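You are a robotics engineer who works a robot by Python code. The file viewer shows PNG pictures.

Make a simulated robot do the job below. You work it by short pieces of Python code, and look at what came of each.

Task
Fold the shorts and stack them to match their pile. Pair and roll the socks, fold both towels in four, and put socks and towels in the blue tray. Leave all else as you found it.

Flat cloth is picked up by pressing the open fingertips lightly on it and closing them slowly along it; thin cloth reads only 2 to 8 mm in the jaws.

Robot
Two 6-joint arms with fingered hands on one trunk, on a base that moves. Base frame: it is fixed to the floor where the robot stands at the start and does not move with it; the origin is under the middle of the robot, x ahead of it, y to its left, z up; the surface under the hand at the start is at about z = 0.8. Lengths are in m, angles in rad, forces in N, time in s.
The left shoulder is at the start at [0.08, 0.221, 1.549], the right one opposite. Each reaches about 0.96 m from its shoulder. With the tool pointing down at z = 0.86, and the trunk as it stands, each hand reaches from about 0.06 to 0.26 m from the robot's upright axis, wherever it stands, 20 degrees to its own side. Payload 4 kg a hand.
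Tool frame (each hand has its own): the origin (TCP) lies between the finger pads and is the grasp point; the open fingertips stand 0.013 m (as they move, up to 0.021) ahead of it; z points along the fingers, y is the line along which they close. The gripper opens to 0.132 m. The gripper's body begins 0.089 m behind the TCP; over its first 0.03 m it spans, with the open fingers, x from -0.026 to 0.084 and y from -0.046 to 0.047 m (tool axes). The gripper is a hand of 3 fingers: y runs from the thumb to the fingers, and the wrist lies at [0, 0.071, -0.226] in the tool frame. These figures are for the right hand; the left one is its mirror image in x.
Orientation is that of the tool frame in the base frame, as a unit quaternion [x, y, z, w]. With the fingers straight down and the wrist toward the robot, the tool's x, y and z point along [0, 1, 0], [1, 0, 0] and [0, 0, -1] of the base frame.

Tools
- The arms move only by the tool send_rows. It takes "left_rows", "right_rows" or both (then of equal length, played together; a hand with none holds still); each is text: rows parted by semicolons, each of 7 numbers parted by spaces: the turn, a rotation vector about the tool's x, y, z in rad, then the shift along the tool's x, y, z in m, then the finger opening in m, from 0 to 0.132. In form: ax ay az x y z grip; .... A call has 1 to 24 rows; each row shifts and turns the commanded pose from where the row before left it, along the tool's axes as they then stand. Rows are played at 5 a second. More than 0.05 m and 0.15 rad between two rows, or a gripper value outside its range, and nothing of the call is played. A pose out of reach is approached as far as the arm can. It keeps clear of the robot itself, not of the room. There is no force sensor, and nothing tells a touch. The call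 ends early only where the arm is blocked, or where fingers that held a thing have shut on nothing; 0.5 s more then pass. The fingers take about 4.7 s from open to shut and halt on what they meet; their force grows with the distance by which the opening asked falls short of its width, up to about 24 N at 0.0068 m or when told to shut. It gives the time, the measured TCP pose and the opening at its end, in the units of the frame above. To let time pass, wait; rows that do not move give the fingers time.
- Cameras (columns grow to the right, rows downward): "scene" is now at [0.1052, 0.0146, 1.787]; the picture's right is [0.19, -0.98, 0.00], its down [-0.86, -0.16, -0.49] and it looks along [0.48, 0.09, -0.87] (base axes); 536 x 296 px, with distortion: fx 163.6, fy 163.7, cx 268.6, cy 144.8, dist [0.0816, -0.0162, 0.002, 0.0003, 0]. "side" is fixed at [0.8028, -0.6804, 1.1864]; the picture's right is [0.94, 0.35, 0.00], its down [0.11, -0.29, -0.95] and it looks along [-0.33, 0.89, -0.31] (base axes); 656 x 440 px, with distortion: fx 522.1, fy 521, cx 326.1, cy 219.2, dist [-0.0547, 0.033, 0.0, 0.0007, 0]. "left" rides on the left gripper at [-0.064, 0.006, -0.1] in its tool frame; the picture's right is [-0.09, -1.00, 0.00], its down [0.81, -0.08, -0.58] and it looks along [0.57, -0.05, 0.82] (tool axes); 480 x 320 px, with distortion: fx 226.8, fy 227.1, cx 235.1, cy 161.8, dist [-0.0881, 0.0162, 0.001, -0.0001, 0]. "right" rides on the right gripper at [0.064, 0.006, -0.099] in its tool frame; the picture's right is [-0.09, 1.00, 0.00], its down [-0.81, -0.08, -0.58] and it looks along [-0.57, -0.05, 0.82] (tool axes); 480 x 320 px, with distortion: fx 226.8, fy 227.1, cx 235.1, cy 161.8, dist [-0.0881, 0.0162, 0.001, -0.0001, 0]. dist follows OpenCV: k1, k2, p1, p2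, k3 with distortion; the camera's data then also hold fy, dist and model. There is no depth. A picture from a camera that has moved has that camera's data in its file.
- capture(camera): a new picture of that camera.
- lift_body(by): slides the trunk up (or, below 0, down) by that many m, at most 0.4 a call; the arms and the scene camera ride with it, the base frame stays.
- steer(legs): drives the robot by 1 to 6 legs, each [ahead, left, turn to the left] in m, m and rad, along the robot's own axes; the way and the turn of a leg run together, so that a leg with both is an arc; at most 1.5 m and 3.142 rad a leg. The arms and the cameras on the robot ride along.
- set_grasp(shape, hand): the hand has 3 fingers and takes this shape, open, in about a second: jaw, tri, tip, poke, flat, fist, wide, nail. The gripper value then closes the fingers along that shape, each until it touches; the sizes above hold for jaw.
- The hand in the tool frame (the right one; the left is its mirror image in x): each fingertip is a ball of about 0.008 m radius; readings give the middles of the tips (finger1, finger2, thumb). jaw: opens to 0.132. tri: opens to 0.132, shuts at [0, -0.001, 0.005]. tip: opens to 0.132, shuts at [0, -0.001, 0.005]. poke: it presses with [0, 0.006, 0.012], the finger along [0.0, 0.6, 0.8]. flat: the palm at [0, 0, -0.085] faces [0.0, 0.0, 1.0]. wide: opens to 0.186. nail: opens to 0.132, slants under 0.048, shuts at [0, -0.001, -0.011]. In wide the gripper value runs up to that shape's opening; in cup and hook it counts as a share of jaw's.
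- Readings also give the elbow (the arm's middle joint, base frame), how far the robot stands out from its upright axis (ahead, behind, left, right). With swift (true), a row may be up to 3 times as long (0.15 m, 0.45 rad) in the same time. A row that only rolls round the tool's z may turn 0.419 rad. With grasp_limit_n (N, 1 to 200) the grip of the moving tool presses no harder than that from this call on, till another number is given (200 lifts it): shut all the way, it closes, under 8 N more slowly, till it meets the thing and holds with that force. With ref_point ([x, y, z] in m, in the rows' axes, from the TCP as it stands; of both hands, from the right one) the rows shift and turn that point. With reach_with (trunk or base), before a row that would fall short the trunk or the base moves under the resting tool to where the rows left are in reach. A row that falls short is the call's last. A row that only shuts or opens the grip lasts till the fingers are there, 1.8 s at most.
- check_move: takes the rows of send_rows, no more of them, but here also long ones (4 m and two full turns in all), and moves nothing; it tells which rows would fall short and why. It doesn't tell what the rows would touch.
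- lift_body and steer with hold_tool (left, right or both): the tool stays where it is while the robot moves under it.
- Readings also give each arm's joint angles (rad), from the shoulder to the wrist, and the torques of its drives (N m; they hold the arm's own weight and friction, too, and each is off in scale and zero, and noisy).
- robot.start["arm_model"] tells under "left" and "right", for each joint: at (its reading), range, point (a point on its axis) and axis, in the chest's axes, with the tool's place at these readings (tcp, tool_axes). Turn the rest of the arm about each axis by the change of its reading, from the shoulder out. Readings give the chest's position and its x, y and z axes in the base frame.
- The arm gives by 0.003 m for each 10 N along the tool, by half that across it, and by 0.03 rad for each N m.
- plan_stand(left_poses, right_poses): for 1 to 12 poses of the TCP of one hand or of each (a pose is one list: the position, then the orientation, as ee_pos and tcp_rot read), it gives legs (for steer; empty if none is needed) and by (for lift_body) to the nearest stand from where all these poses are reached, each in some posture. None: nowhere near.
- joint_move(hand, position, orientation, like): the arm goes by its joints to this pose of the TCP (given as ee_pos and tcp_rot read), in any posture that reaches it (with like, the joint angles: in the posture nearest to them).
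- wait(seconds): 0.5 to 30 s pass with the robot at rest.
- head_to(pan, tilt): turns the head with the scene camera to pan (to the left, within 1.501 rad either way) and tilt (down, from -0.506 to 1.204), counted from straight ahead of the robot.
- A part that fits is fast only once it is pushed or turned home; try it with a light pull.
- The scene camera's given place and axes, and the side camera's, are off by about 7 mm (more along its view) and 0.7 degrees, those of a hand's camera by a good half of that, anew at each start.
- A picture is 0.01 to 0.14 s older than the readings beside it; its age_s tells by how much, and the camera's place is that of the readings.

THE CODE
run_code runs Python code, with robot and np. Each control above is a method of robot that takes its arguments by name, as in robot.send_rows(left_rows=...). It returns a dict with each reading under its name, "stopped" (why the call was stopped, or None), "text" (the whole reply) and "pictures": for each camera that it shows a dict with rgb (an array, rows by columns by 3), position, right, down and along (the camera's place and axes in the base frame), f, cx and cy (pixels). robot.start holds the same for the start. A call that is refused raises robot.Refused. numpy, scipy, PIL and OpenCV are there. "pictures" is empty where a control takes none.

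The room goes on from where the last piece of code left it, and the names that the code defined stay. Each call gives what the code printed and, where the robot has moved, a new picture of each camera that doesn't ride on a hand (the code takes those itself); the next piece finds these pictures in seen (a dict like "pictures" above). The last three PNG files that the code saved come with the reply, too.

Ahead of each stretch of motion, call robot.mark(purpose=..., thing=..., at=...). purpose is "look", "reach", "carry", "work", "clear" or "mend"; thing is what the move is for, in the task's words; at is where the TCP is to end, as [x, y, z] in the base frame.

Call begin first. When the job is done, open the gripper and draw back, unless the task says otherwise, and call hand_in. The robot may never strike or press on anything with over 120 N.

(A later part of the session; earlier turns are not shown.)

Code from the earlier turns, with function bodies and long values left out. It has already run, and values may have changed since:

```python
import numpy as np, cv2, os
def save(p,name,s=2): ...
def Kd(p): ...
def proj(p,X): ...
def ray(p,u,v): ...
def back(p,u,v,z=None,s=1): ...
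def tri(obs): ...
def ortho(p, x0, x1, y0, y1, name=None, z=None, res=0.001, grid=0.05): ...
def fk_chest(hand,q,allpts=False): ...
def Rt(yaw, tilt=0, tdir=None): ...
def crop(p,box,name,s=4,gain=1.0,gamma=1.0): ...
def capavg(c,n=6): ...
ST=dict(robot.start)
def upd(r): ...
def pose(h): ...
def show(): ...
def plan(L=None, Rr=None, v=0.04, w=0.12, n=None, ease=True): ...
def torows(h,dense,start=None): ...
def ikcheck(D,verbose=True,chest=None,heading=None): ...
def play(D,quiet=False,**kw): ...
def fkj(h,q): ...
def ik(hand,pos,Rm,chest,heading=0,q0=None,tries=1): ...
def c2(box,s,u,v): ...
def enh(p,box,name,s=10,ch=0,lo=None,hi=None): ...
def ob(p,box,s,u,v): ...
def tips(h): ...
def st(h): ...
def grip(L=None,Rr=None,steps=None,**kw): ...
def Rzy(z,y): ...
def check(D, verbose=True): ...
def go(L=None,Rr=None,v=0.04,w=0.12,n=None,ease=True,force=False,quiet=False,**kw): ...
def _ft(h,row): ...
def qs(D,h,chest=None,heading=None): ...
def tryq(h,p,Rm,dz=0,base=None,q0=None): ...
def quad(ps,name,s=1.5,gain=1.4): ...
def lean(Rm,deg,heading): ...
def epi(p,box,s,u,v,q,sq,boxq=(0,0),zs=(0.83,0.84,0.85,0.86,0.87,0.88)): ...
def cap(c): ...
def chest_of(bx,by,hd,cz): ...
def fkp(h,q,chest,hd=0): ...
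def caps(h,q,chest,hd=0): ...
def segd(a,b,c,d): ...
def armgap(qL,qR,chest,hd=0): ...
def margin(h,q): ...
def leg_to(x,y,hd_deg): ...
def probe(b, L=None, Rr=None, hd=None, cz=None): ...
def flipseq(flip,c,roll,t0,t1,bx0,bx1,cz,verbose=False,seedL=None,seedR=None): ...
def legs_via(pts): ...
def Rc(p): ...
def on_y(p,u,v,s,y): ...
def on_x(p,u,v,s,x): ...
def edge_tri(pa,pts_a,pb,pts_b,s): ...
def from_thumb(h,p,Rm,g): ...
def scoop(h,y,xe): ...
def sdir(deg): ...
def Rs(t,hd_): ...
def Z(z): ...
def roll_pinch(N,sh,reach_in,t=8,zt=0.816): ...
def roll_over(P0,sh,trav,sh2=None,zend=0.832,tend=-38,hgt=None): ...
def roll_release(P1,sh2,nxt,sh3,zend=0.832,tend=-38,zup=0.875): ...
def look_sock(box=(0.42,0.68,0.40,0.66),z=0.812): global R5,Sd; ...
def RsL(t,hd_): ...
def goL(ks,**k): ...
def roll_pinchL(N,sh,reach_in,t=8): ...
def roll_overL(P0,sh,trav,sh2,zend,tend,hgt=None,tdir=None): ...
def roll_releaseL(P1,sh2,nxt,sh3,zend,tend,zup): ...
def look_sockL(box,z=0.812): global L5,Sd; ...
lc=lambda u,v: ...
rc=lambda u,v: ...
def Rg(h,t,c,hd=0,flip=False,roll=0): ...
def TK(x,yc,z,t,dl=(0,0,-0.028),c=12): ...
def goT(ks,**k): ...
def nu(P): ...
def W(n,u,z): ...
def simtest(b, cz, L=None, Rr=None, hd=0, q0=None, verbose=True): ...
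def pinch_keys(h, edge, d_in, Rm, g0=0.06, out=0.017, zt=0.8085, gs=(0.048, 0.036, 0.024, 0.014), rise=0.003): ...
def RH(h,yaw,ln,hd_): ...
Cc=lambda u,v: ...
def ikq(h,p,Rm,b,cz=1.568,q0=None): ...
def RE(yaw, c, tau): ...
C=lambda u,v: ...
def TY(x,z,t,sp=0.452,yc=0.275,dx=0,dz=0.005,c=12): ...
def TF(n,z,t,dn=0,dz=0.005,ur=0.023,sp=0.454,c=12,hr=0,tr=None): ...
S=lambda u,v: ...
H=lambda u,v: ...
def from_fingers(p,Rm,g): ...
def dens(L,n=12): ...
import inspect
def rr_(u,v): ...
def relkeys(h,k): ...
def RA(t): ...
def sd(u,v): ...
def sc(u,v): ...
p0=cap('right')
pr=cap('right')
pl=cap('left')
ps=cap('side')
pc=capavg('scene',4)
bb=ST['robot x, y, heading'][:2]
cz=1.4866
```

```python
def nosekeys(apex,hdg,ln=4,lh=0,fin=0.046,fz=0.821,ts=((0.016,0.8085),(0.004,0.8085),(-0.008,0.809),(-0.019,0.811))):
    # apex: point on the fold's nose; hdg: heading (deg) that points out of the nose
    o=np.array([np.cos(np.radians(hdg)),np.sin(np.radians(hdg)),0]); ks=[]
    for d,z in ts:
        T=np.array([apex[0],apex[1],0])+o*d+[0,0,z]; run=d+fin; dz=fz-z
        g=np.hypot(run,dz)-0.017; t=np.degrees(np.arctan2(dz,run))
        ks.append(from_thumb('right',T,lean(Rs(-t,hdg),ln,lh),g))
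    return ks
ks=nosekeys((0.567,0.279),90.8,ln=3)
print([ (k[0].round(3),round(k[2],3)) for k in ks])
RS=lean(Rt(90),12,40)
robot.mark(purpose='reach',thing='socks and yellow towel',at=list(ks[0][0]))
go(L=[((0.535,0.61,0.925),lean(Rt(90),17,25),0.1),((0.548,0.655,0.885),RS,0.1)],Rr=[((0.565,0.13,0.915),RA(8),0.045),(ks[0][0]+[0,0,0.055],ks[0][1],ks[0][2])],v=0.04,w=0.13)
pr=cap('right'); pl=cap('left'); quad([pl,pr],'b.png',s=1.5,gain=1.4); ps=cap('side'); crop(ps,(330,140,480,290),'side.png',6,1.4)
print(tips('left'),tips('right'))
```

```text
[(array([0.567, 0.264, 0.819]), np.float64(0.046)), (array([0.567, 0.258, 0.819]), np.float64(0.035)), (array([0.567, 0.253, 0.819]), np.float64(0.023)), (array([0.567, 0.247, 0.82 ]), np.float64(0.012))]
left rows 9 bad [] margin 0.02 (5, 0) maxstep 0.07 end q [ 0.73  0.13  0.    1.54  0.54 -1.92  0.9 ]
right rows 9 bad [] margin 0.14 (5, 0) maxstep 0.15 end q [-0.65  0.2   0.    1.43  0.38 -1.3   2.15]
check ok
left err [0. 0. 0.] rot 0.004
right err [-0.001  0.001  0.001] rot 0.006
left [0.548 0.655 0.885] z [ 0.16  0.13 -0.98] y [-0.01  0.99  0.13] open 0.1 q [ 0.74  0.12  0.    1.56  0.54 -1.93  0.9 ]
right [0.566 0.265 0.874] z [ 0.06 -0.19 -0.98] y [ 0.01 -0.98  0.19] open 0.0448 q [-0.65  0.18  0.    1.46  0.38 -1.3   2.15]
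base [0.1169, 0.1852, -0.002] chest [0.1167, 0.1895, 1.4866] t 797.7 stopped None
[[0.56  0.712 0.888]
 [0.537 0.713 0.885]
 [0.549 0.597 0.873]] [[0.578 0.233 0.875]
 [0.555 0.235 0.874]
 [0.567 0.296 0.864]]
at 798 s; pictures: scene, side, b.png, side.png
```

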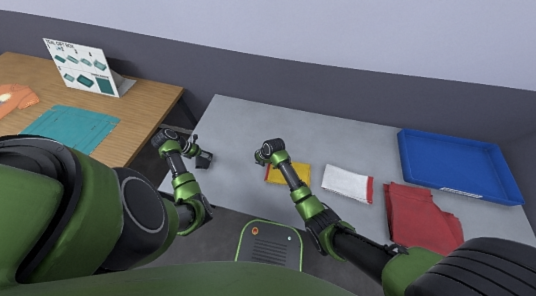

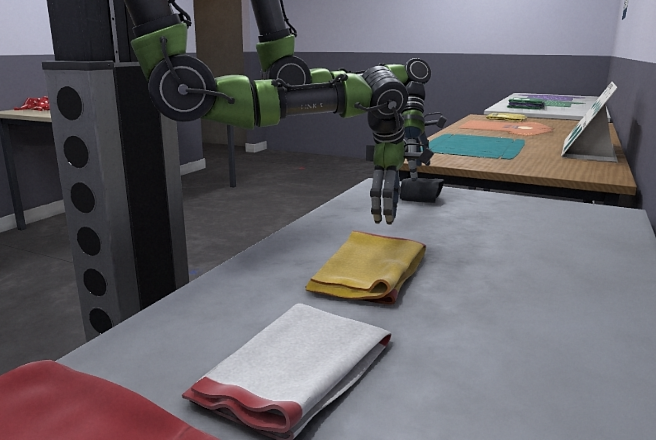

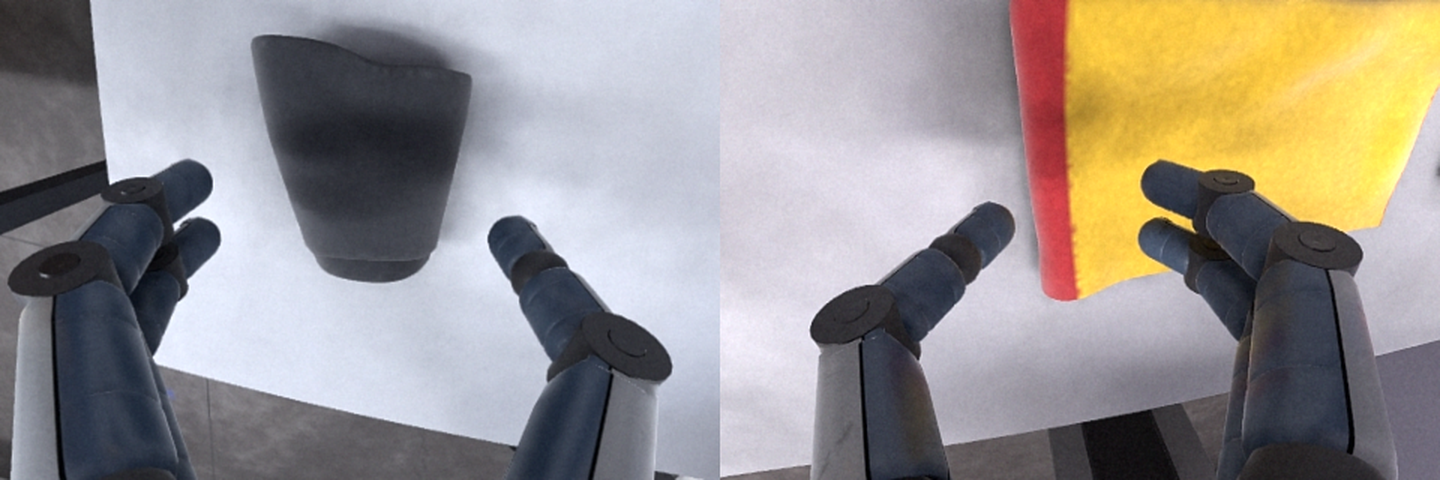

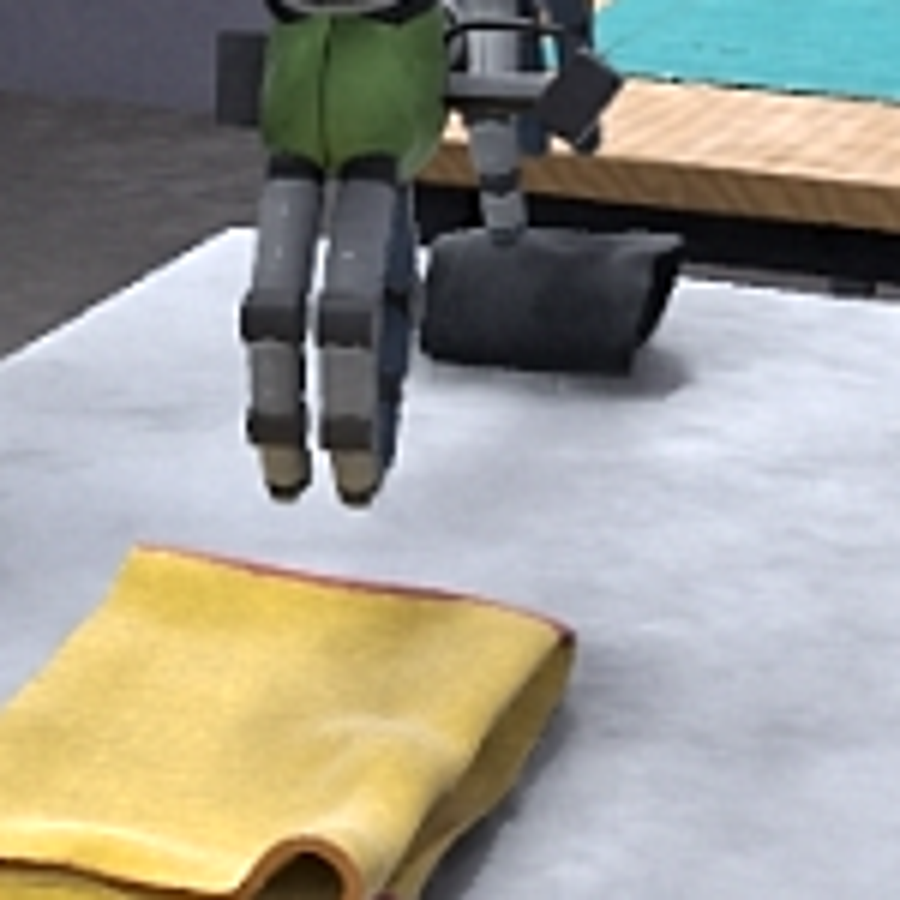

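```python
for u,v,z in ((251,40,0.84),(471,76,0.83),(275,150,0.83),(455,160,0.825),(305,243,0.825),(437,245,0.825),(370,282,0.82)): print('sock',back(pl,u/1.5,v/1.5,z).round(3))
for u,v in ((1011,10),(1024,140),(1042,285)): print('nose',back(pr,(u-720)/1.5,v/1.5,0.816).round(3))
for u,v in ((330+420/6,140+345/6),(330+630/6,140+372/6)): print(back(ps,u,v,0.797).round(3))
```

```text
sock [0.608 0.709 0.84 ]
sock [0.603 0.616 0.83 ]
sock [0.56  0.702 0.83 ]
sock [0.565 0.614 0.825]
sock [0.509 0.685 0.825]
sock [0.519 0.613 0.825]
sock [0.487 0.646 0.82 ]
nose [0.635 0.274 0.816]
nose [0.583 0.277 0.816]
nose [0.498 0.28  0.816]
[0.5   0.639 0.797]
[0.596 0.63  0.797]
at 798 s; pictures: none, as the robot has not moved
```

```python
ks=nosekeys((0.567,0.278),91.5,ln=3)
RS2=lean(Rt(92),7,15)
go(L=[((0.552,0.657,0.85),lean(Rt(91),9,25),0.108),((0.553,0.657,0.823),RS2,0.108)],Rr=[(ks[0][0]+[0,0,0.02],ks[0][1],ks[0][2]),ks[0]],v=[0.02,0.01],quiet=True)
print(tips('left'),tips('right')); p0=cap('right'); l0=cap('left')
go(Rr=ks[1:],v=0.004,n=8,quiet=True); p1=cap('right')
grip(Rr=[0]); show(); print(tips('right'))
pr=cap('right'); quad([l0,p0,p1,pr],'b.png',s=1.5,gain=1.2); ps=cap('side'); crop(ps,(290,180,460,320),'side.png',6,1.4)
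```

```text
check ok
[[0.562 0.719 0.821]
 [0.538 0.718 0.818]
 [0.556 0.594 0.817]] [[0.58  0.233 0.823]
 [0.555 0.233 0.822]
 [0.567 0.294 0.81 ]]
check ok
left [0.552 0.657 0.823] z [ 0.12  0.04 -0.99] y [-0.04  1.    0.03] open 0.1064 q [ 0.76  0.21  0.    1.24  0.57 -1.82  0.85]
right [0.568 0.247 0.82 ] z [ 0.06 -0.34 -0.94] y [ 0.01 -0.94  0.34] open 0.018 q [-0.68  0.24  0.    1.22  0.26 -1.22  2.15]
base [0.1169, 0.1852, -0.002] chest [0.1164, 0.1905, 1.4866] t 801.9 stopped None
[[0.58  0.235 0.822]
 [0.557 0.232 0.821]
 [0.568 0.255 0.819]]
at 802 s; pictures: scene, side, b.png, side.png
```

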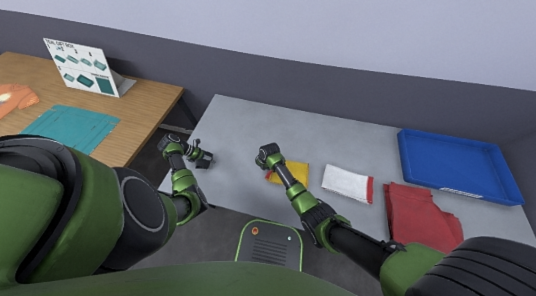

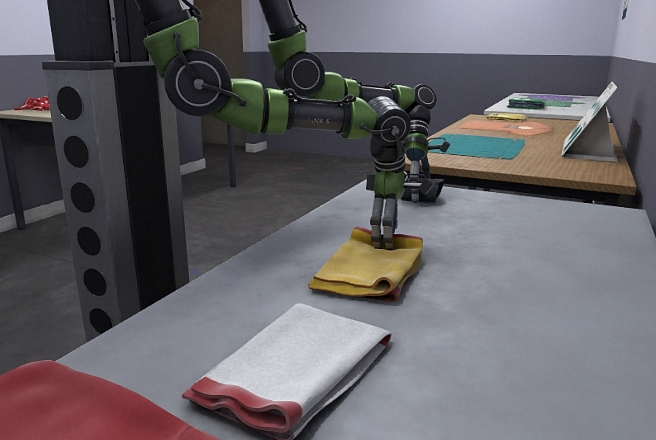

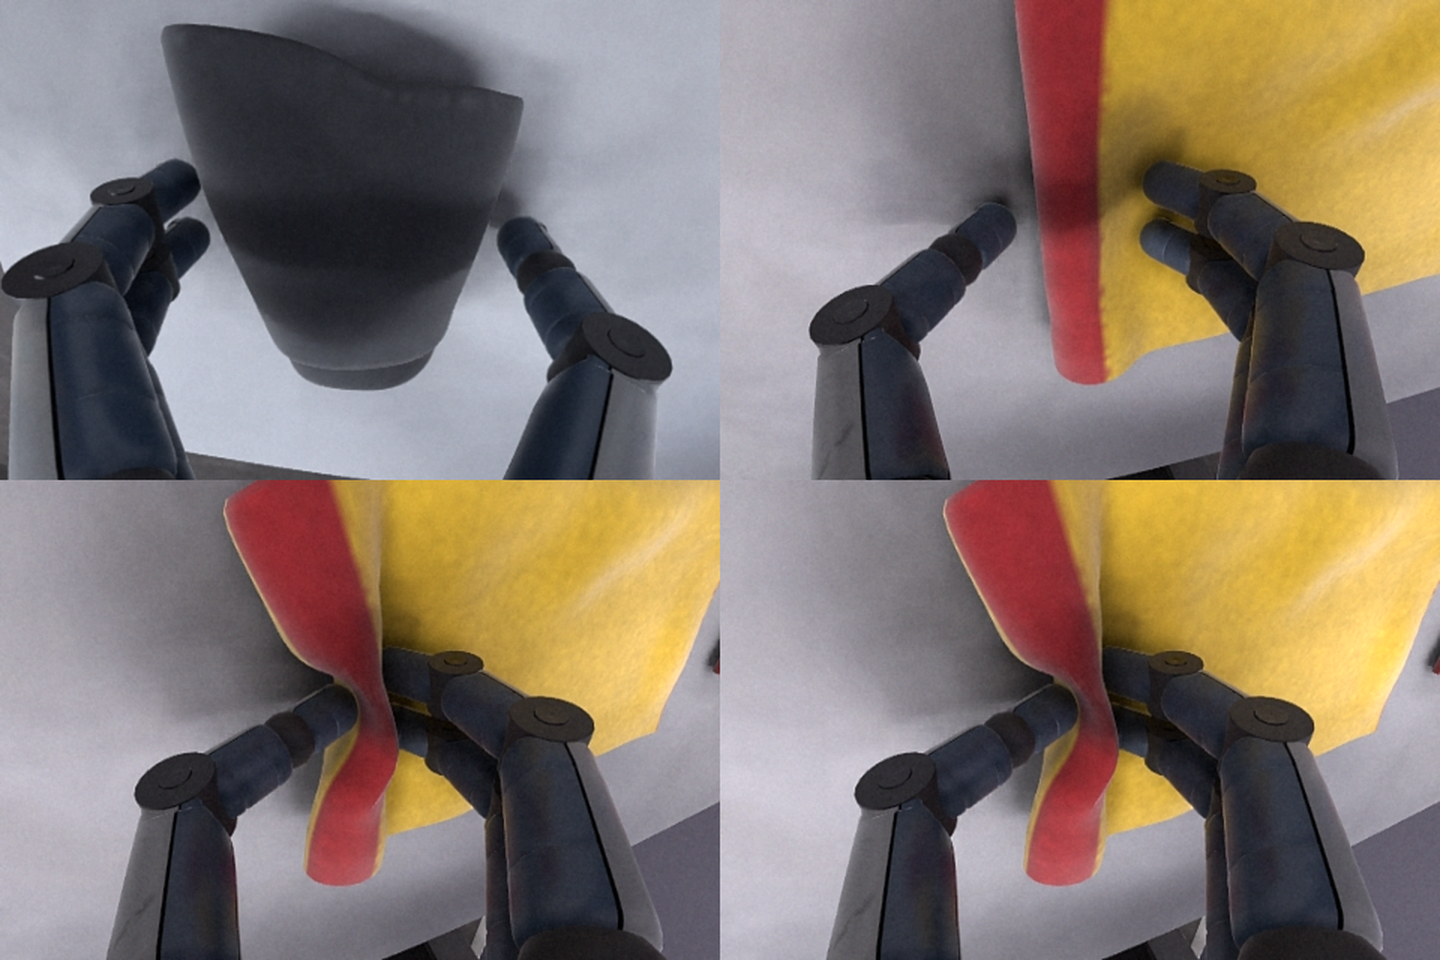

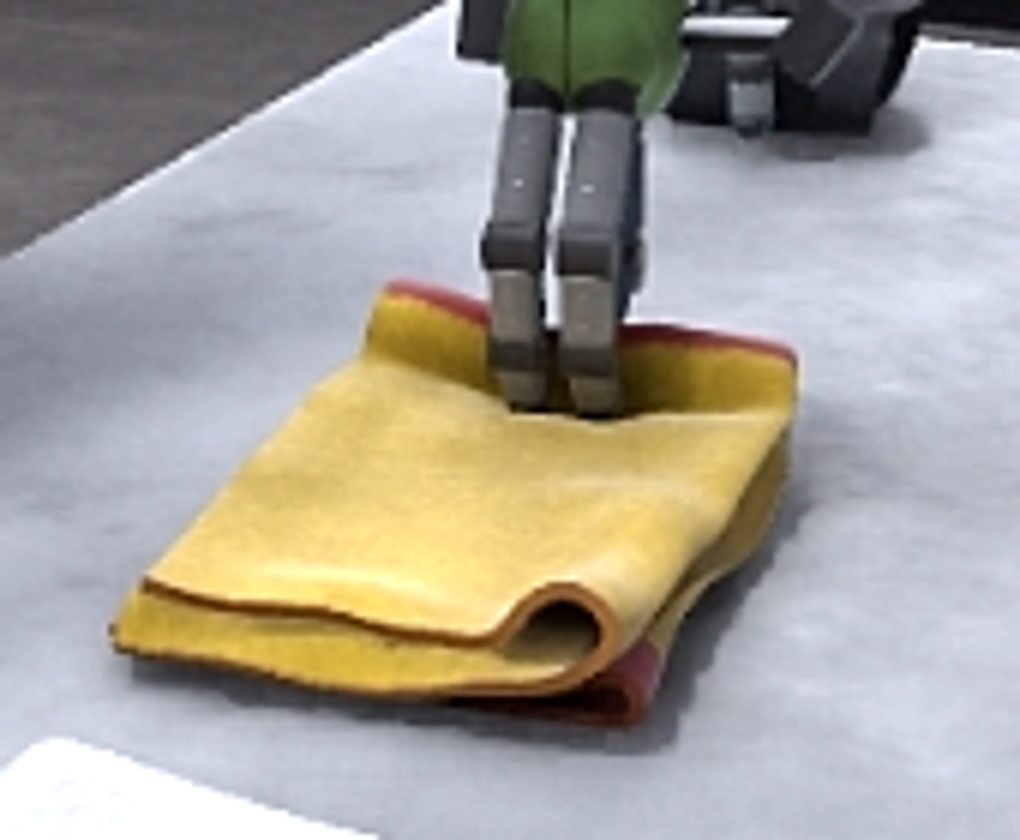

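```python
robot.mark(purpose='reach',thing='socks',at=[0.553,0.657,0.823])
grip(L=[0.07,0.045],grasp_limit_n=8); show(); l0=cap('left')
ps=cap('side'); crop(ps,(380,150,470,220),'side.png',10,1.6); quad([l0,l0],'b.png',gain=1.8)
```

```text
left [0.552 0.657 0.823] z [ 0.12  0.04 -0.99] y [-0.04  1.    0.03] open 0.0412 q [ 0.76  0.21  0.    1.24  0.57 -1.82  0.85]
right [0.568 0.247 0.82 ] z [ 0.06 -0.34 -0.94] y [ 0.01 -0.94  0.34] open 0.0168 q [-0.68  0.24  0.    1.22  0.26 -1.22  2.15]
base [0.1169, 0.1852, -0.002] chest [0.1163, 0.1904, 1.4866] t 803.6 stopped None
at 804 s; pictures: scene, side, side.png, b.png
```

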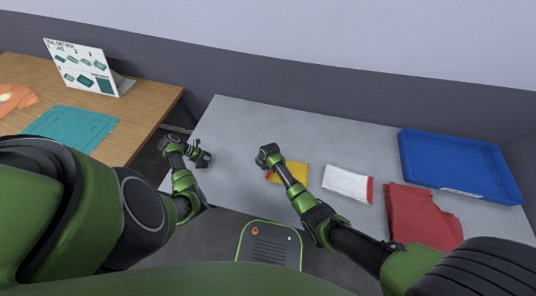

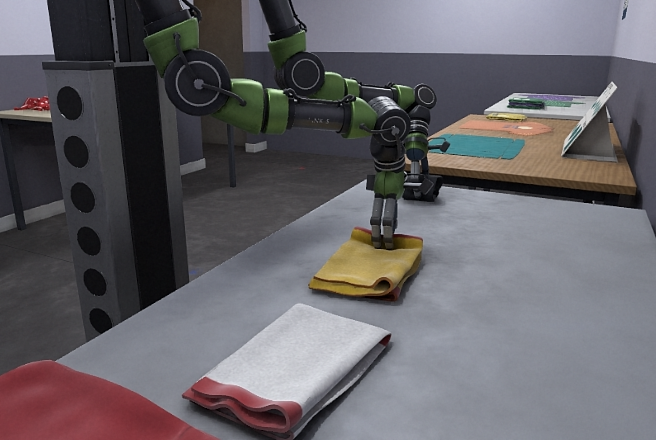

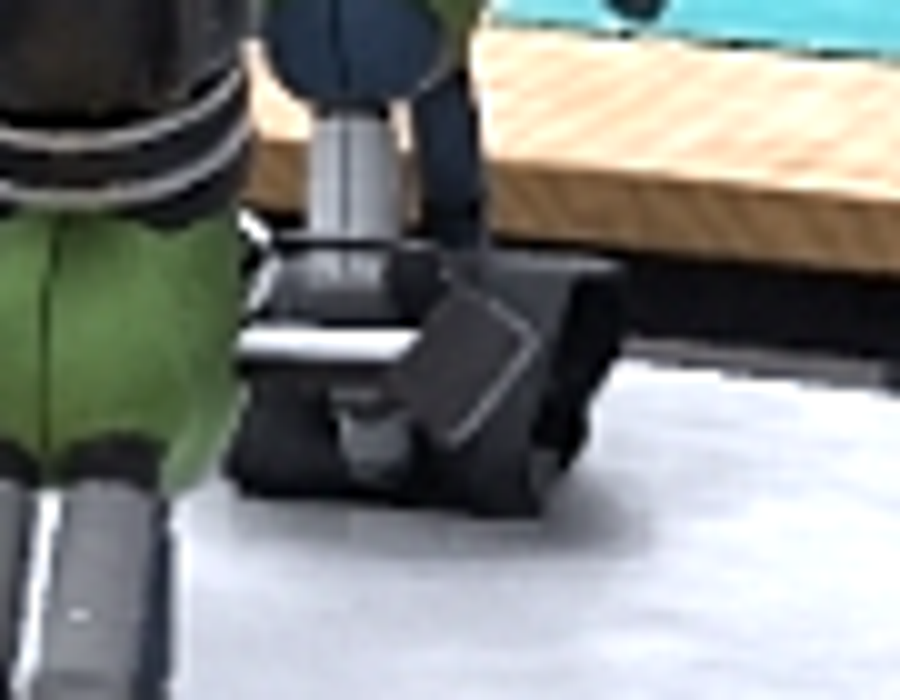

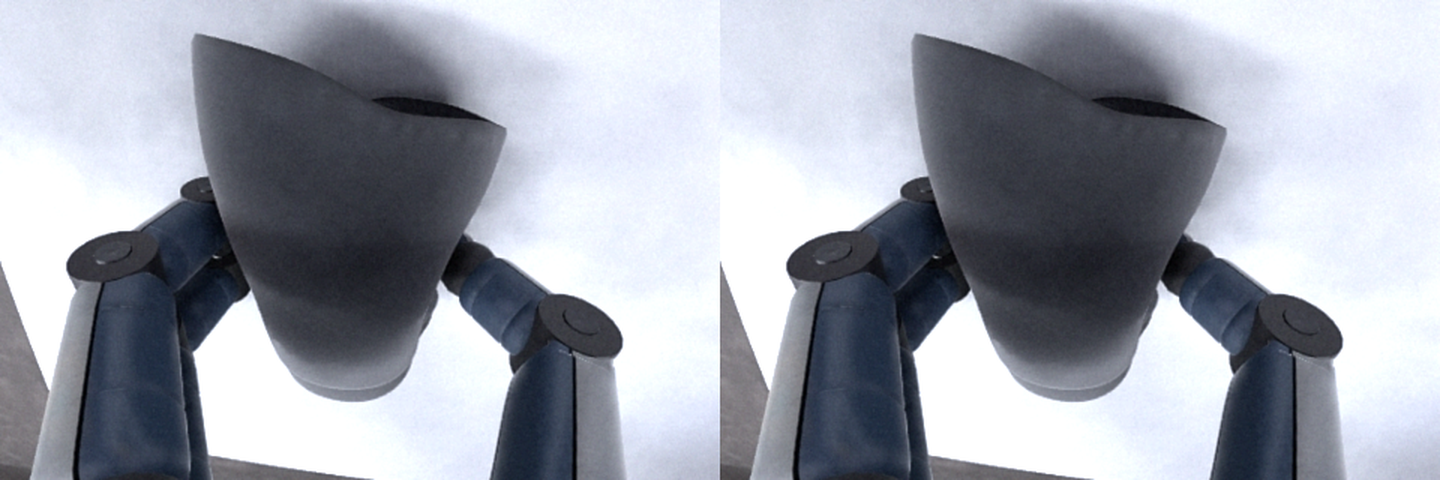

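```python
q0=np.array([0,0.3,0,1.2,0.6,-1.3,1.6])
for cz in (1.4866,1.58):
  for z in (1.06,1.12):
    print('chest',cz,'z',z)
    for ry in (0.1,-0.1,-0.25,-0.4):
        row=[]
        for rx in (0.45,0.52,0.60,0.68):
            s=''
            for t in (-25,-10,10):
                q,e,m=ikq('right',(rx,ry,z),lean(Rs(t,90),4,0),(0,0),cz=cz,q0=q0); s+=('%5.2f'%m if e<0.002 else '   - ')
            row.append(s)
        print('  ry %5.2f'%ry,' | '.join(row))
```

```text
chest 1.4866 z 1.06
  ry  0.10  0.16 0.28 0.47 |  0.23 0.32 0.48 |  0.36 0.41 0.52 |  0.52 0.56 0.60
  ry -0.10    -  0.05 0.14 |  0.03 0.08 0.16 |  0.12 0.15 0.22 |  0.26 0.27 0.30
  ry -0.25    -    -    -  |    -    -    -  |  0.01 0.01 0.02 |  0.15 0.14 0.14
  ry -0.40    -    -    -  |    -    -    -  |    -    -    -  |  0.13 0.09 0.07
chest 1.4866 z 1.12
  ry  0.10  0.01 0.13 0.34 |  0.09 0.18 0.36 |  0.22 0.28 0.41 |  0.44 0.43 0.50
  ry -0.10    -    -  0.03 |    -    -  0.07 |    -  0.02 0.12 |  0.12 0.15 0.21
  ry -0.25    -    -    -  |    -    -    -  |    -    -    -  |  0.02 0.02 0.05
  ry -0.40    -    -    -  |    -    -    -  |    -    -    -  |  0.00   -    - 
chest 1.58 z 1.06
  ry  0.10  0.40 0.51 0.68 |  0.47 0.55 0.67 |  0.61 0.63 0.70 |    -  0.46 0.69
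  ry -0.10  0.24 0.29 0.31 |  0.27 0.31 0.33 |  0.35 0.36 0.38 |  0.50 0.48 0.47
  ry -0.25  0.14 0.09 0.01 |  0.17 0.13 0.08 |  0.25 0.22 0.17 |  0.39 0.35 0.31
  ry -0.40  0.05   -    -  |  0.10 0.01   -  |  0.20 0.13 0.05 |  0.37 0.31 0.18
chest 1.58 z 1.12
  ry  0.10  0.24 0.36 0.55 |  0.31 0.40 0.54 |  0.44 0.48 0.58 |  0.28 0.65 0.67
  ry -0.10  0.07 0.14 0.20 |  0.11 0.16 0.22 |  0.20 0.23 0.27 |  0.34 0.34 0.36
  ry -0.25    -    -    -  |  0.01 0.00   -  |  0.10 0.08 0.07 |  0.23 0.21 0.19
  ry -0.40    -    -    -  |    -    -    -  |  0.05   -    -  |  0.21 0.16 0.14
at 804 s; pictures: none, as the robot has not moved
```

```python
def RT_(t,ln=3): return lean(Rs(t,90),ln,0)
grip(L=[0.034])
robot.mark(purpose='carry',thing='yellow towel and socks',at=[0.885,-0.64,0.835])
go(L=[((0.555,0.648,0.86),lean(Rt(91),10,25),0.034),((0.575,0.60,0.91),lean(Rt(90),14,15),0.034),((0.60,0.54,0.95),lean(Rt(90),17,5),0.034),((0.63,0.50,0.98),lean(Rt(90),18,0),0.034)],
   Rr=[((0.569,0.238,0.88),RT_(-22),0),((0.578,0.195,0.97),RT_(-16),0),((0.62,0.165,1.05),RT_(-10),0),((0.75,0.15,1.11),RT_(-8),0)],v=0.02)
upd(robot.wait(seconds=1.0))
pr=cap('right'); pl=cap('left'); quad([pl,pr],'b.png',s=1.5,gain=1.4); ps=cap('side'); crop(ps,(380,60,560,260),'side.png',5,1.5)
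pc=cap('scene'); crop(pc,(190,80,340,190),'a.png',7,1.2)
```

```text
left rows 21 bad [] margin 0.10 (5, 8) maxstep 0.07 end q [ 0.41  0.08  0.    1.83  0.79 -1.86  1.3 ]
right rows 21 bad [] margin 0.12 (5, 16) maxstep 0.08 end q [-0.26  0.62  0.    1.47  0.55 -1.84  2.03]
check ok
left err [ 0.    -0.001  0.   ] rot 0.004
right err [-0.001 -0.002 -0.003] rot 0.005
left [0.63  0.499 0.98 ] z [ 0.31 -0.   -0.95] y [0. 1. 0.] open 0.0344 q [ 0.42  0.06  0.    1.86  0.8  -1.87  1.3 ]
right [0.749 0.148 1.107] z [ 0.06 -0.14 -0.99] y [-0.01 -0.99  0.14] open 0.0148 q [-0.26  0.6   0.    1.5   0.55 -1.85  2.04]
base [0.1169, 0.1852, -0.002] chest [0.1181, 0.1892, 1.4866] t 812.0 stopped None
at 814 s; pictures: scene, side, b.png, side.png, a.png
```

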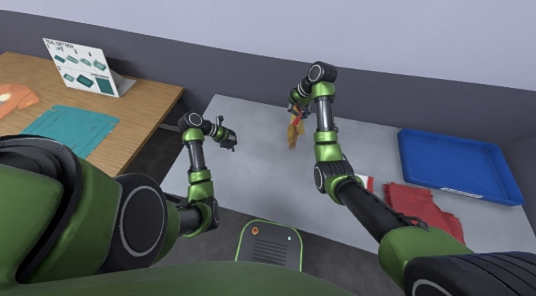

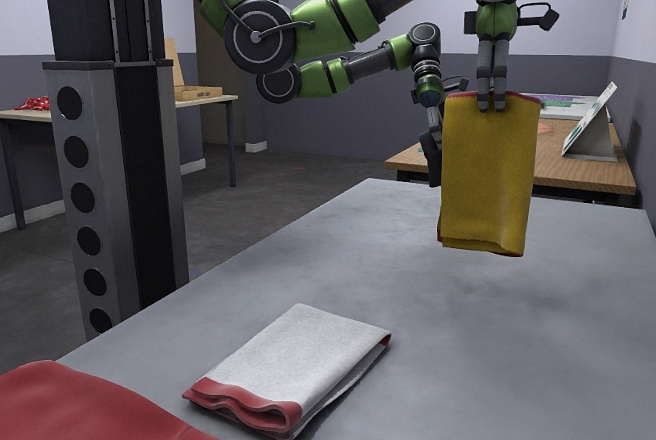

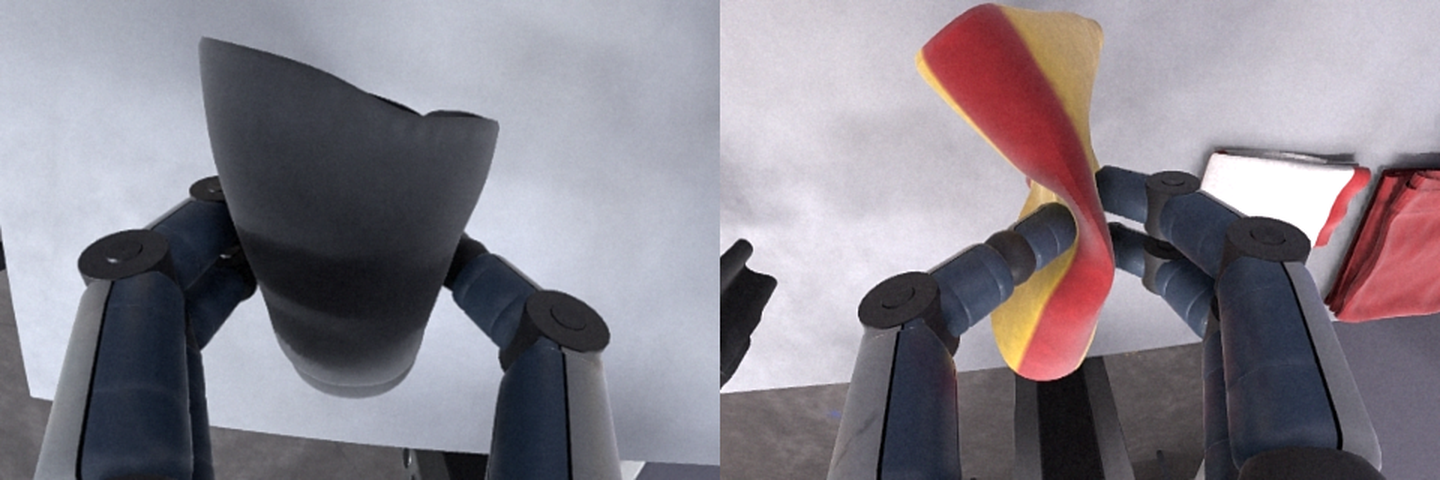

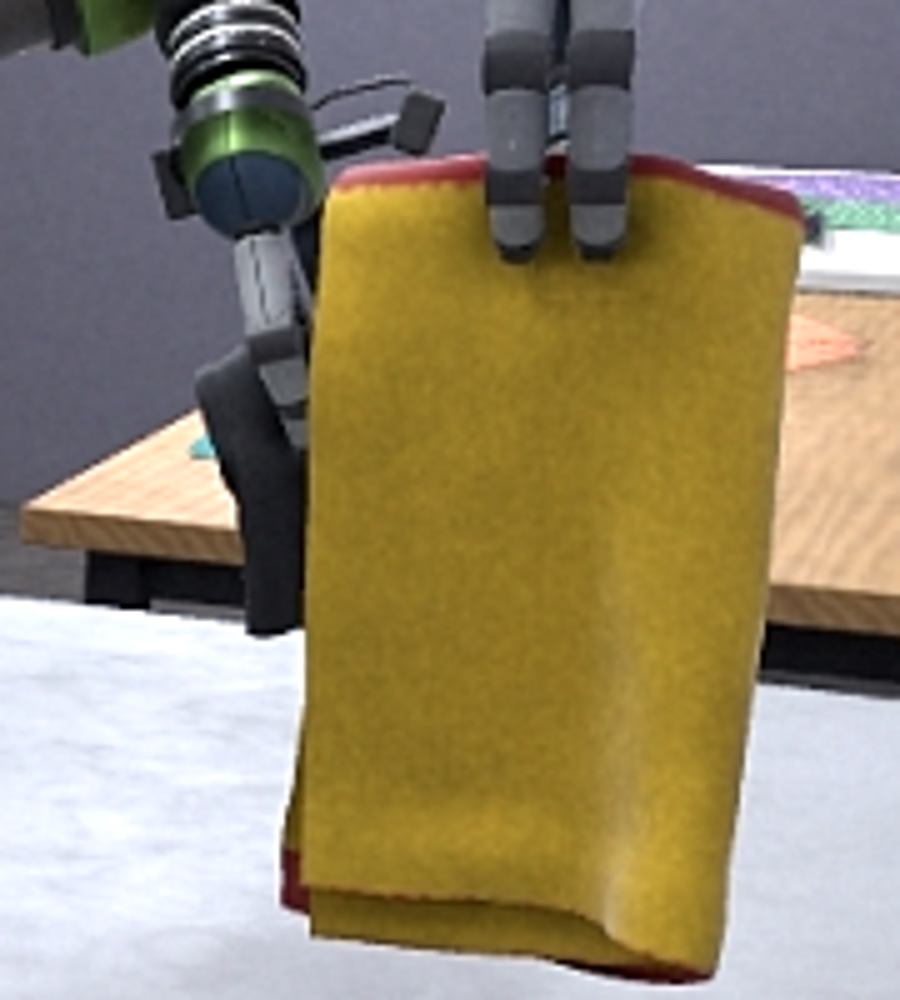

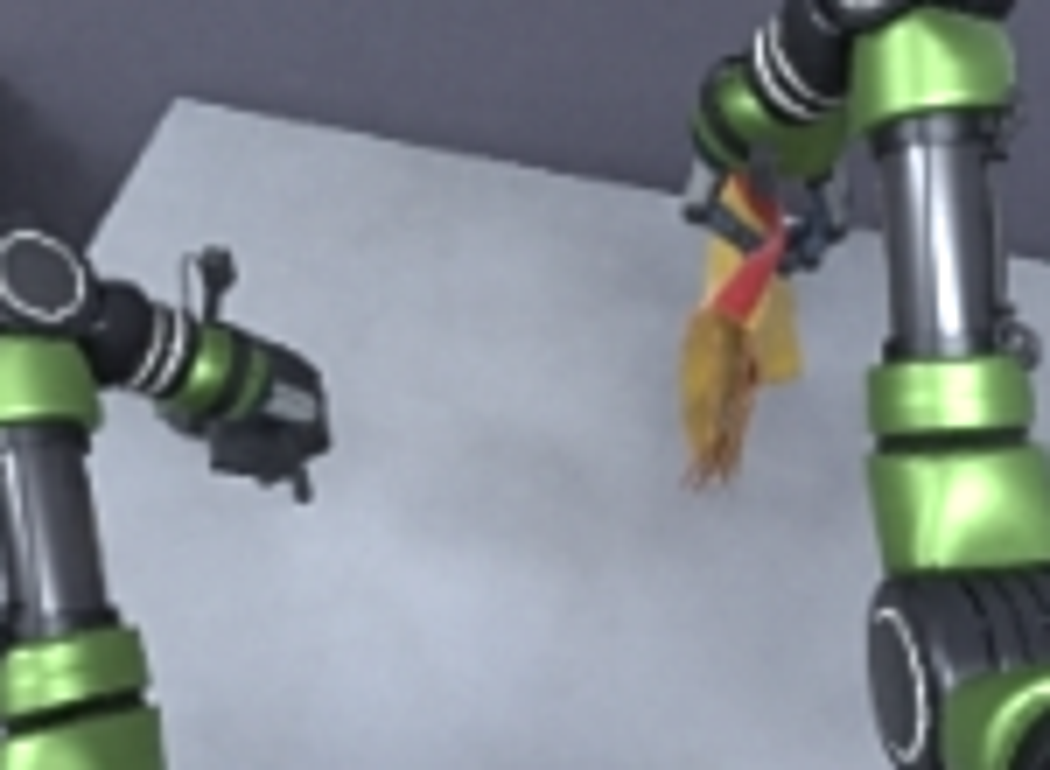

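```python
def onplane_y(p,u,v,y):
    r=ray(p,u,v); s=(y-p['position'][1])/r[1]; return p['position']+s*r
print('flap end',onplane_y(ps,434,186.6,0.485).round(3),'towel end',onplane_y(ps,380+700/5,60+980/5,0.14).round(3),onplane_y(ps,380+310/5,60+933/5,0.16).round(3))
print({k:v for k,v in ST.items() if 'stand' in k or 'elbow' in k})
r=upd(robot.steer(legs=legs_via([(0.20,-0.52,0)]))); show()
pr=cap('right'); pl=cap('left'); quad([pl,pr],'b.png',s=1.5,gain=1.4); ps=cap('side')
pc=capavg('scene',4); crop(pc,(200,70,420,220),'a.png',6,1.2)
```

```text
flap end [0.614 0.485 0.876] towel end [0.813 0.14  0.867] [0.687 0.16  0.859]
{'left_elbow': [0.252, 0.4341, 1.115], 'right_elbow': [0.429, 0.029, 1.199], 'stands out': [0.72, 0.29, 0.44, 0.31]}
left [ 0.711 -0.199  0.981] z [ 0.31  0.   -0.95] y [0. 1. 0.] open 0.0264 q [ 0.42  0.06  0.    1.86  0.79 -1.87  1.3 ]
right [ 0.831 -0.55   1.107] z [ 0.05 -0.14 -0.99] y [-0.01 -0.99  0.14] open 0.0148 q [-0.26  0.6   0.    1.5   0.55 -1.85  2.04]
base [0.1952, -0.5105, -0.001] chest [0.2005, -0.5114, 1.4865] t 820.7 stopped None
at 821 s; pictures: scene, side, b.png, a.png
```

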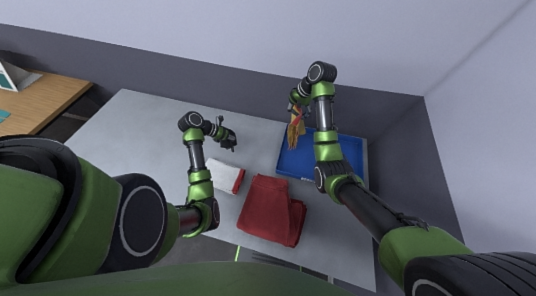

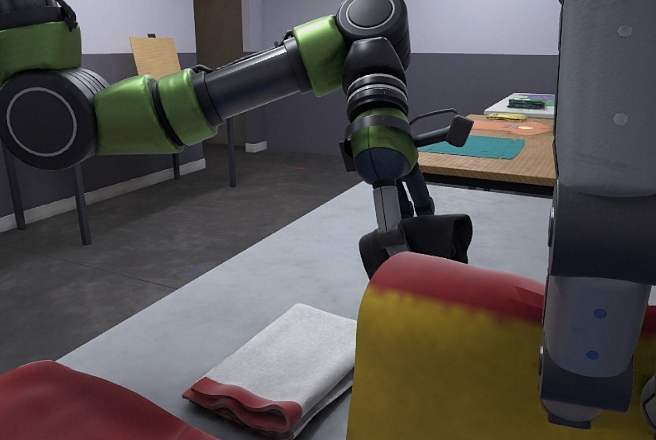

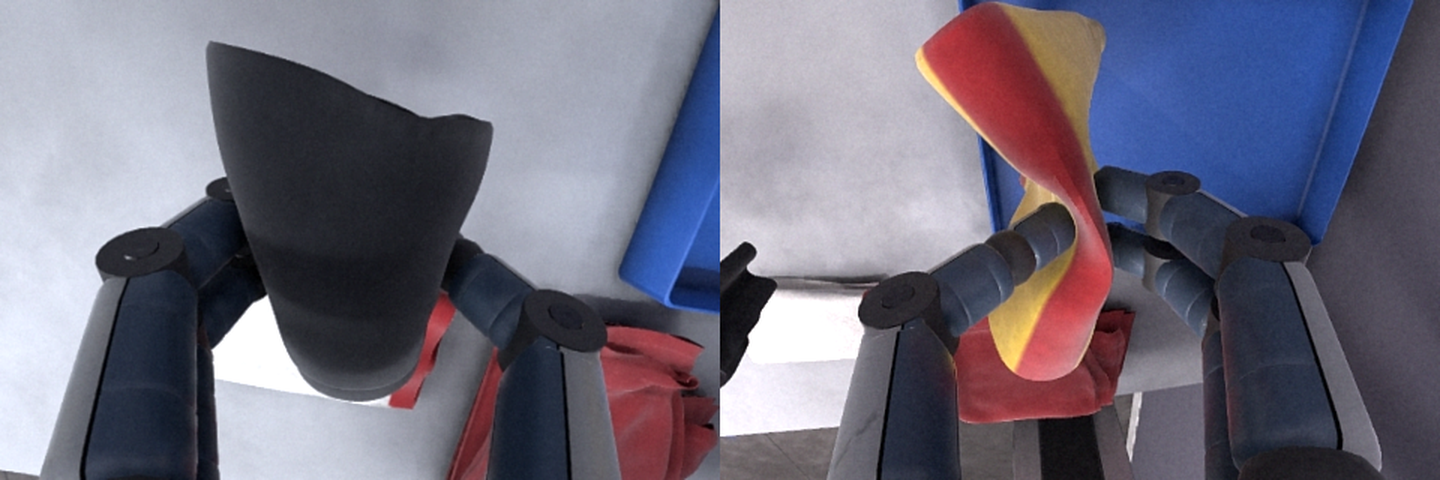

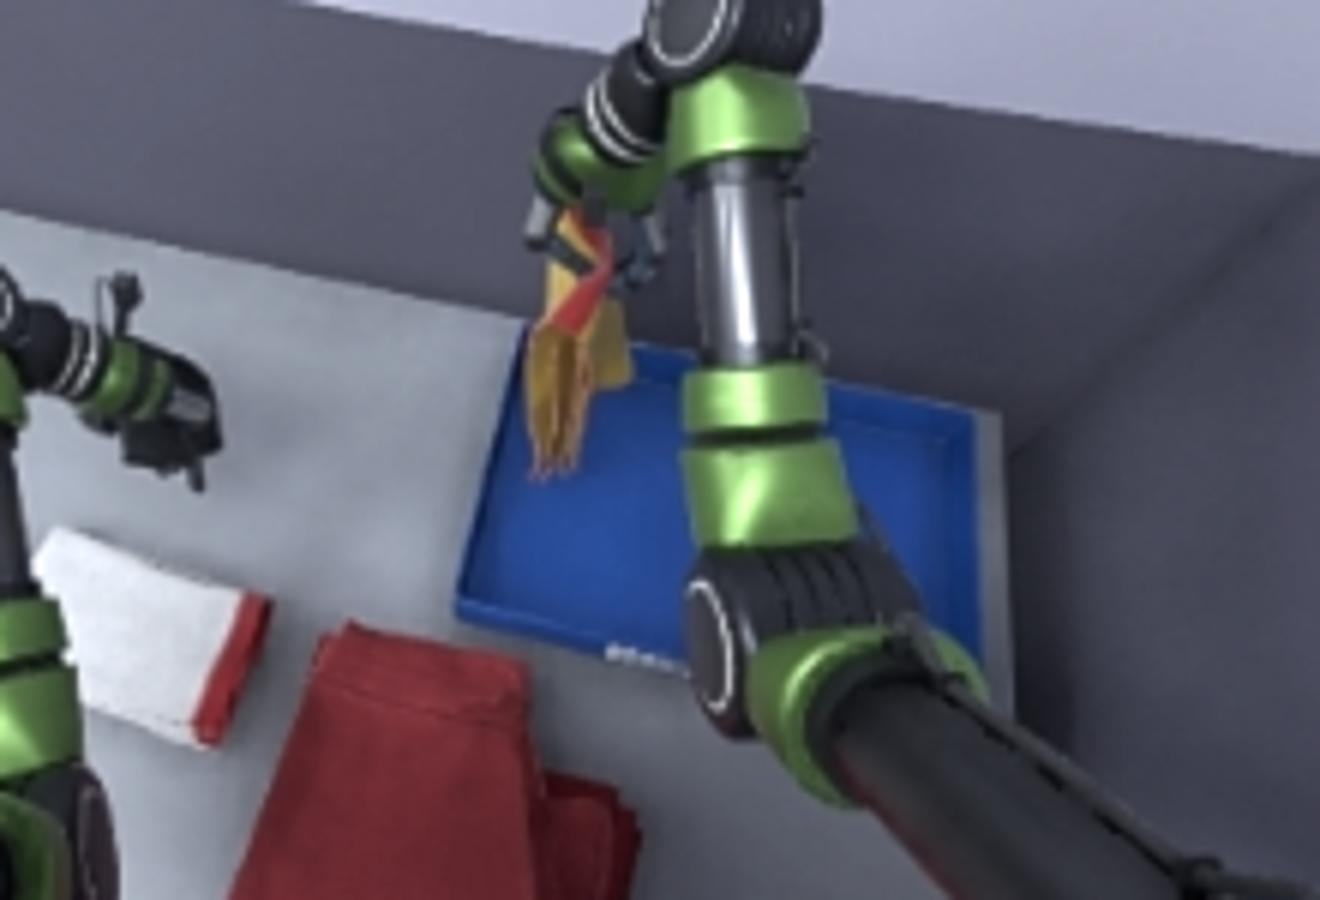

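```python
crop(pr,(320,0,480,180),'a.png',6,1.4); crop(pl,(390,0,480,230),'b.png',5,1.4); crop(pc,(265,115,380,200),'c.png',11,1.5)
```

```text
at 821 s; pictures: a.png, b.png, c.png
```

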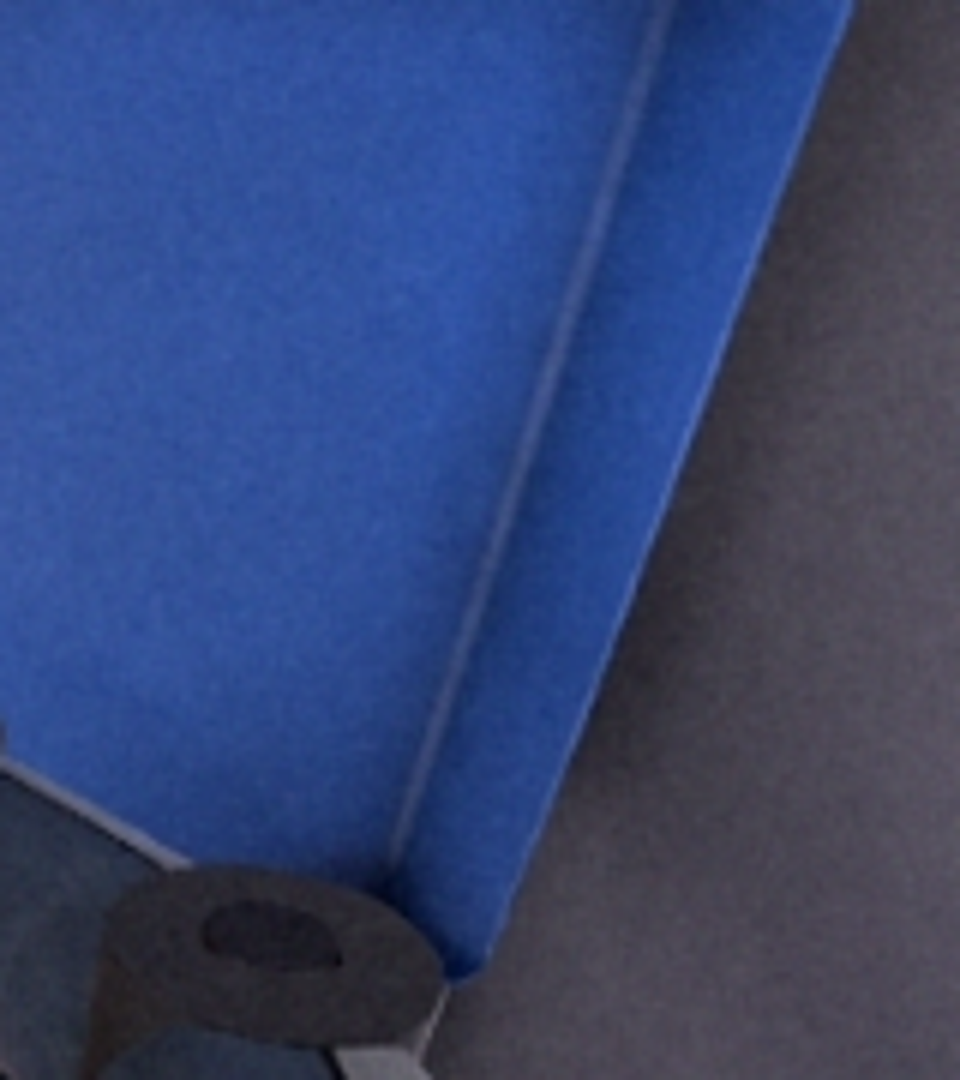

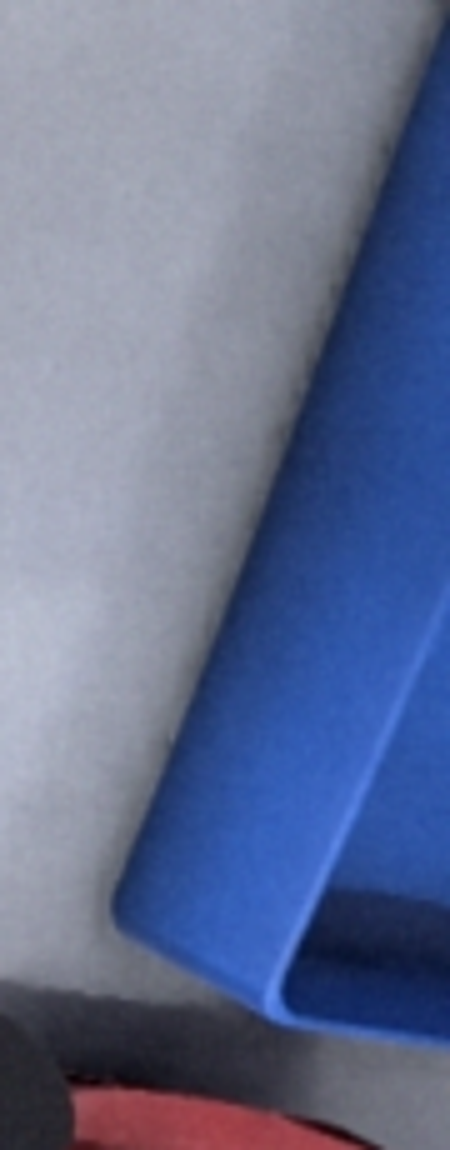

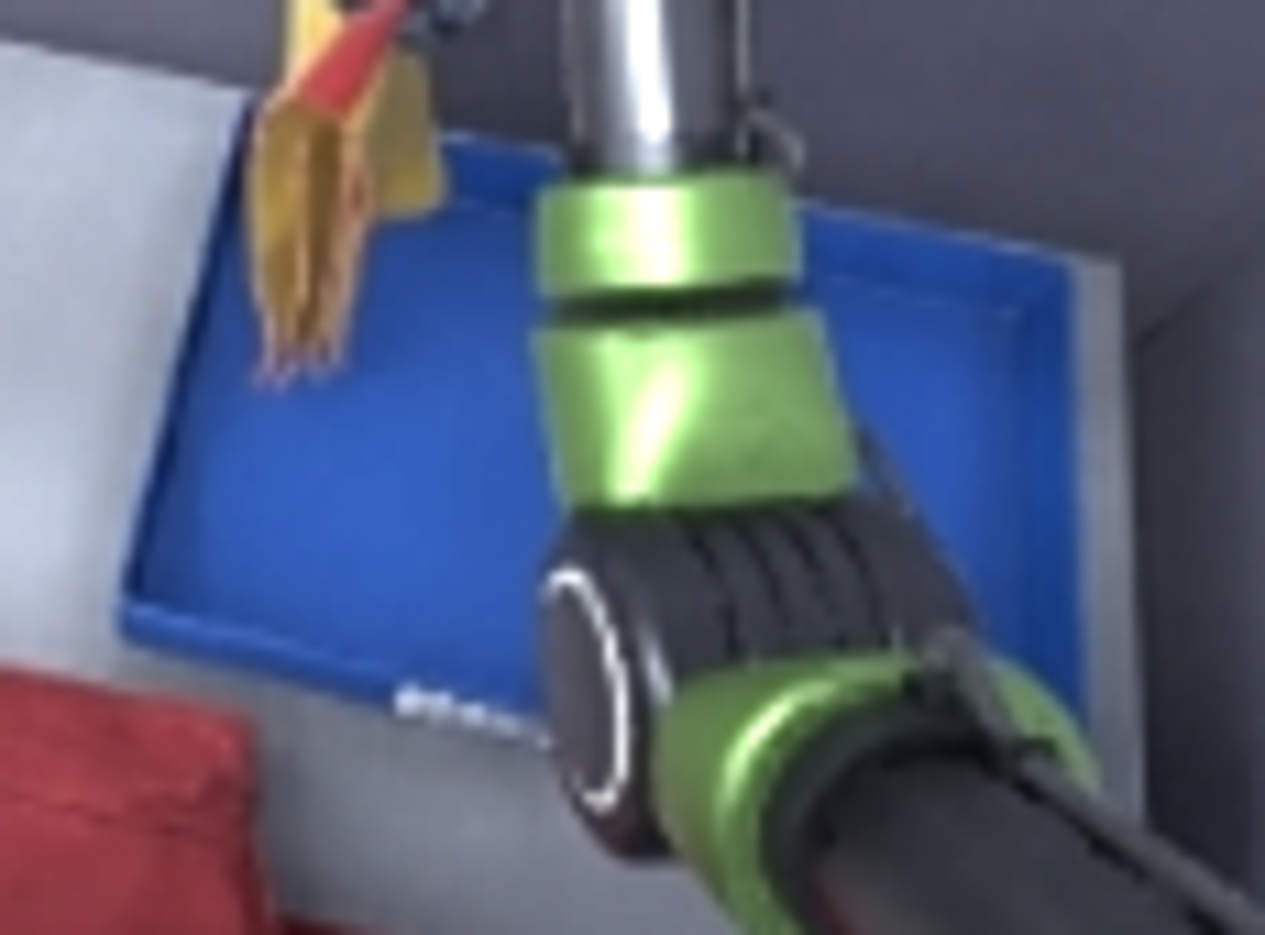

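```python
def sc(u,v): return (pc,265+(u+.5)/11-.5,115+(v+.5)/11-.5,1)
def sl(u,v): return (pl,390+(u+.5)/5-.5,(v+.5)/5-.5,1)
def sr(u,v): return (pr,320+(u+.5)/6-.5,(v+.5)/6-.5,1)
print('near-left rim',tri([sc(125,598),sl(272,1012)]),'foot',tri([sc(122,635),sl(115,925)]))
for z in (0.805,):
    print('floor far right',back(*sc(1020,315)[:3],z).round(3),'floor far mid',back(*sc(480,200)[:3],z).round(3), back(*sc(830,275)[:3],z).round(3))
    print('floor right line',back(*sr(400,865)[:3],z).round(3),back(*sr(665,5)[:3],z).round(3))
for z in (0.86,0.87,0.88):
    print(z,'rim right',back(*sr(485,970)[:3],z).round(3),back(*sr(852,5)[:3],z).round(3),'far right',back(*sc(1075,262)[:3],z).round(3),'far left',back(*sc(245,97)[:3],z).round(3),'near left',back(*sc(125,598)[:3],z).round(3))
print('table corner',back(*sc(1120,258)[:3],0.801).round(3))
print('wall corner floor',back(pc,200+1015/6,70+452/6,0.0).round(3))
print('towel near corners',[back(*sc(u,v)[:3],0.875).round(3) for u,v in ((255,382),(330,378),(445,205))])
```

```text
near-left rim (array([ 0.634, -0.474,  0.86 ]), [0.003, 0.003]) foot (array([ 0.635, -0.474,  0.804]), [0.0031, 0.0031])
floor far right [ 0.924 -0.947  0.805] floor far mid [ 0.947 -0.64   0.805] [ 0.931 -0.843  0.805]
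floor right line [ 0.62  -0.924  0.805] [ 0.902 -0.944  0.805]
0.86 rim right [ 0.606 -0.921  0.86 ] [ 0.898 -0.947  0.86 ] far right [ 0.927 -0.951  0.86 ] far left [ 0.955 -0.489  0.86 ] near left [ 0.632 -0.472  0.86 ]
0.87 rim right [ 0.614 -0.91   0.87 ] [ 0.898 -0.935  0.87 ] far right [ 0.919 -0.946  0.87 ] far left [ 0.948 -0.49   0.87 ] near left [ 0.628 -0.472  0.87 ]
0.88 rim right [ 0.622 -0.899  0.88 ] [ 0.897 -0.923  0.88 ] far right [ 0.912 -0.94   0.88 ] far left [ 0.94 -0.49  0.88] near left [ 0.624 -0.473  0.88 ]
table corner [ 0.977 -1.007  0.801]
wall corner floor [ 1.465 -1.473  0.   ]
towel near corners [array([ 0.759, -0.52 ,  0.875]), array([ 0.769, -0.559,  0.875]), array([ 0.89 , -0.61 ,  0.875])]
at 821 s; pictures: none, as the robot has not moved
```

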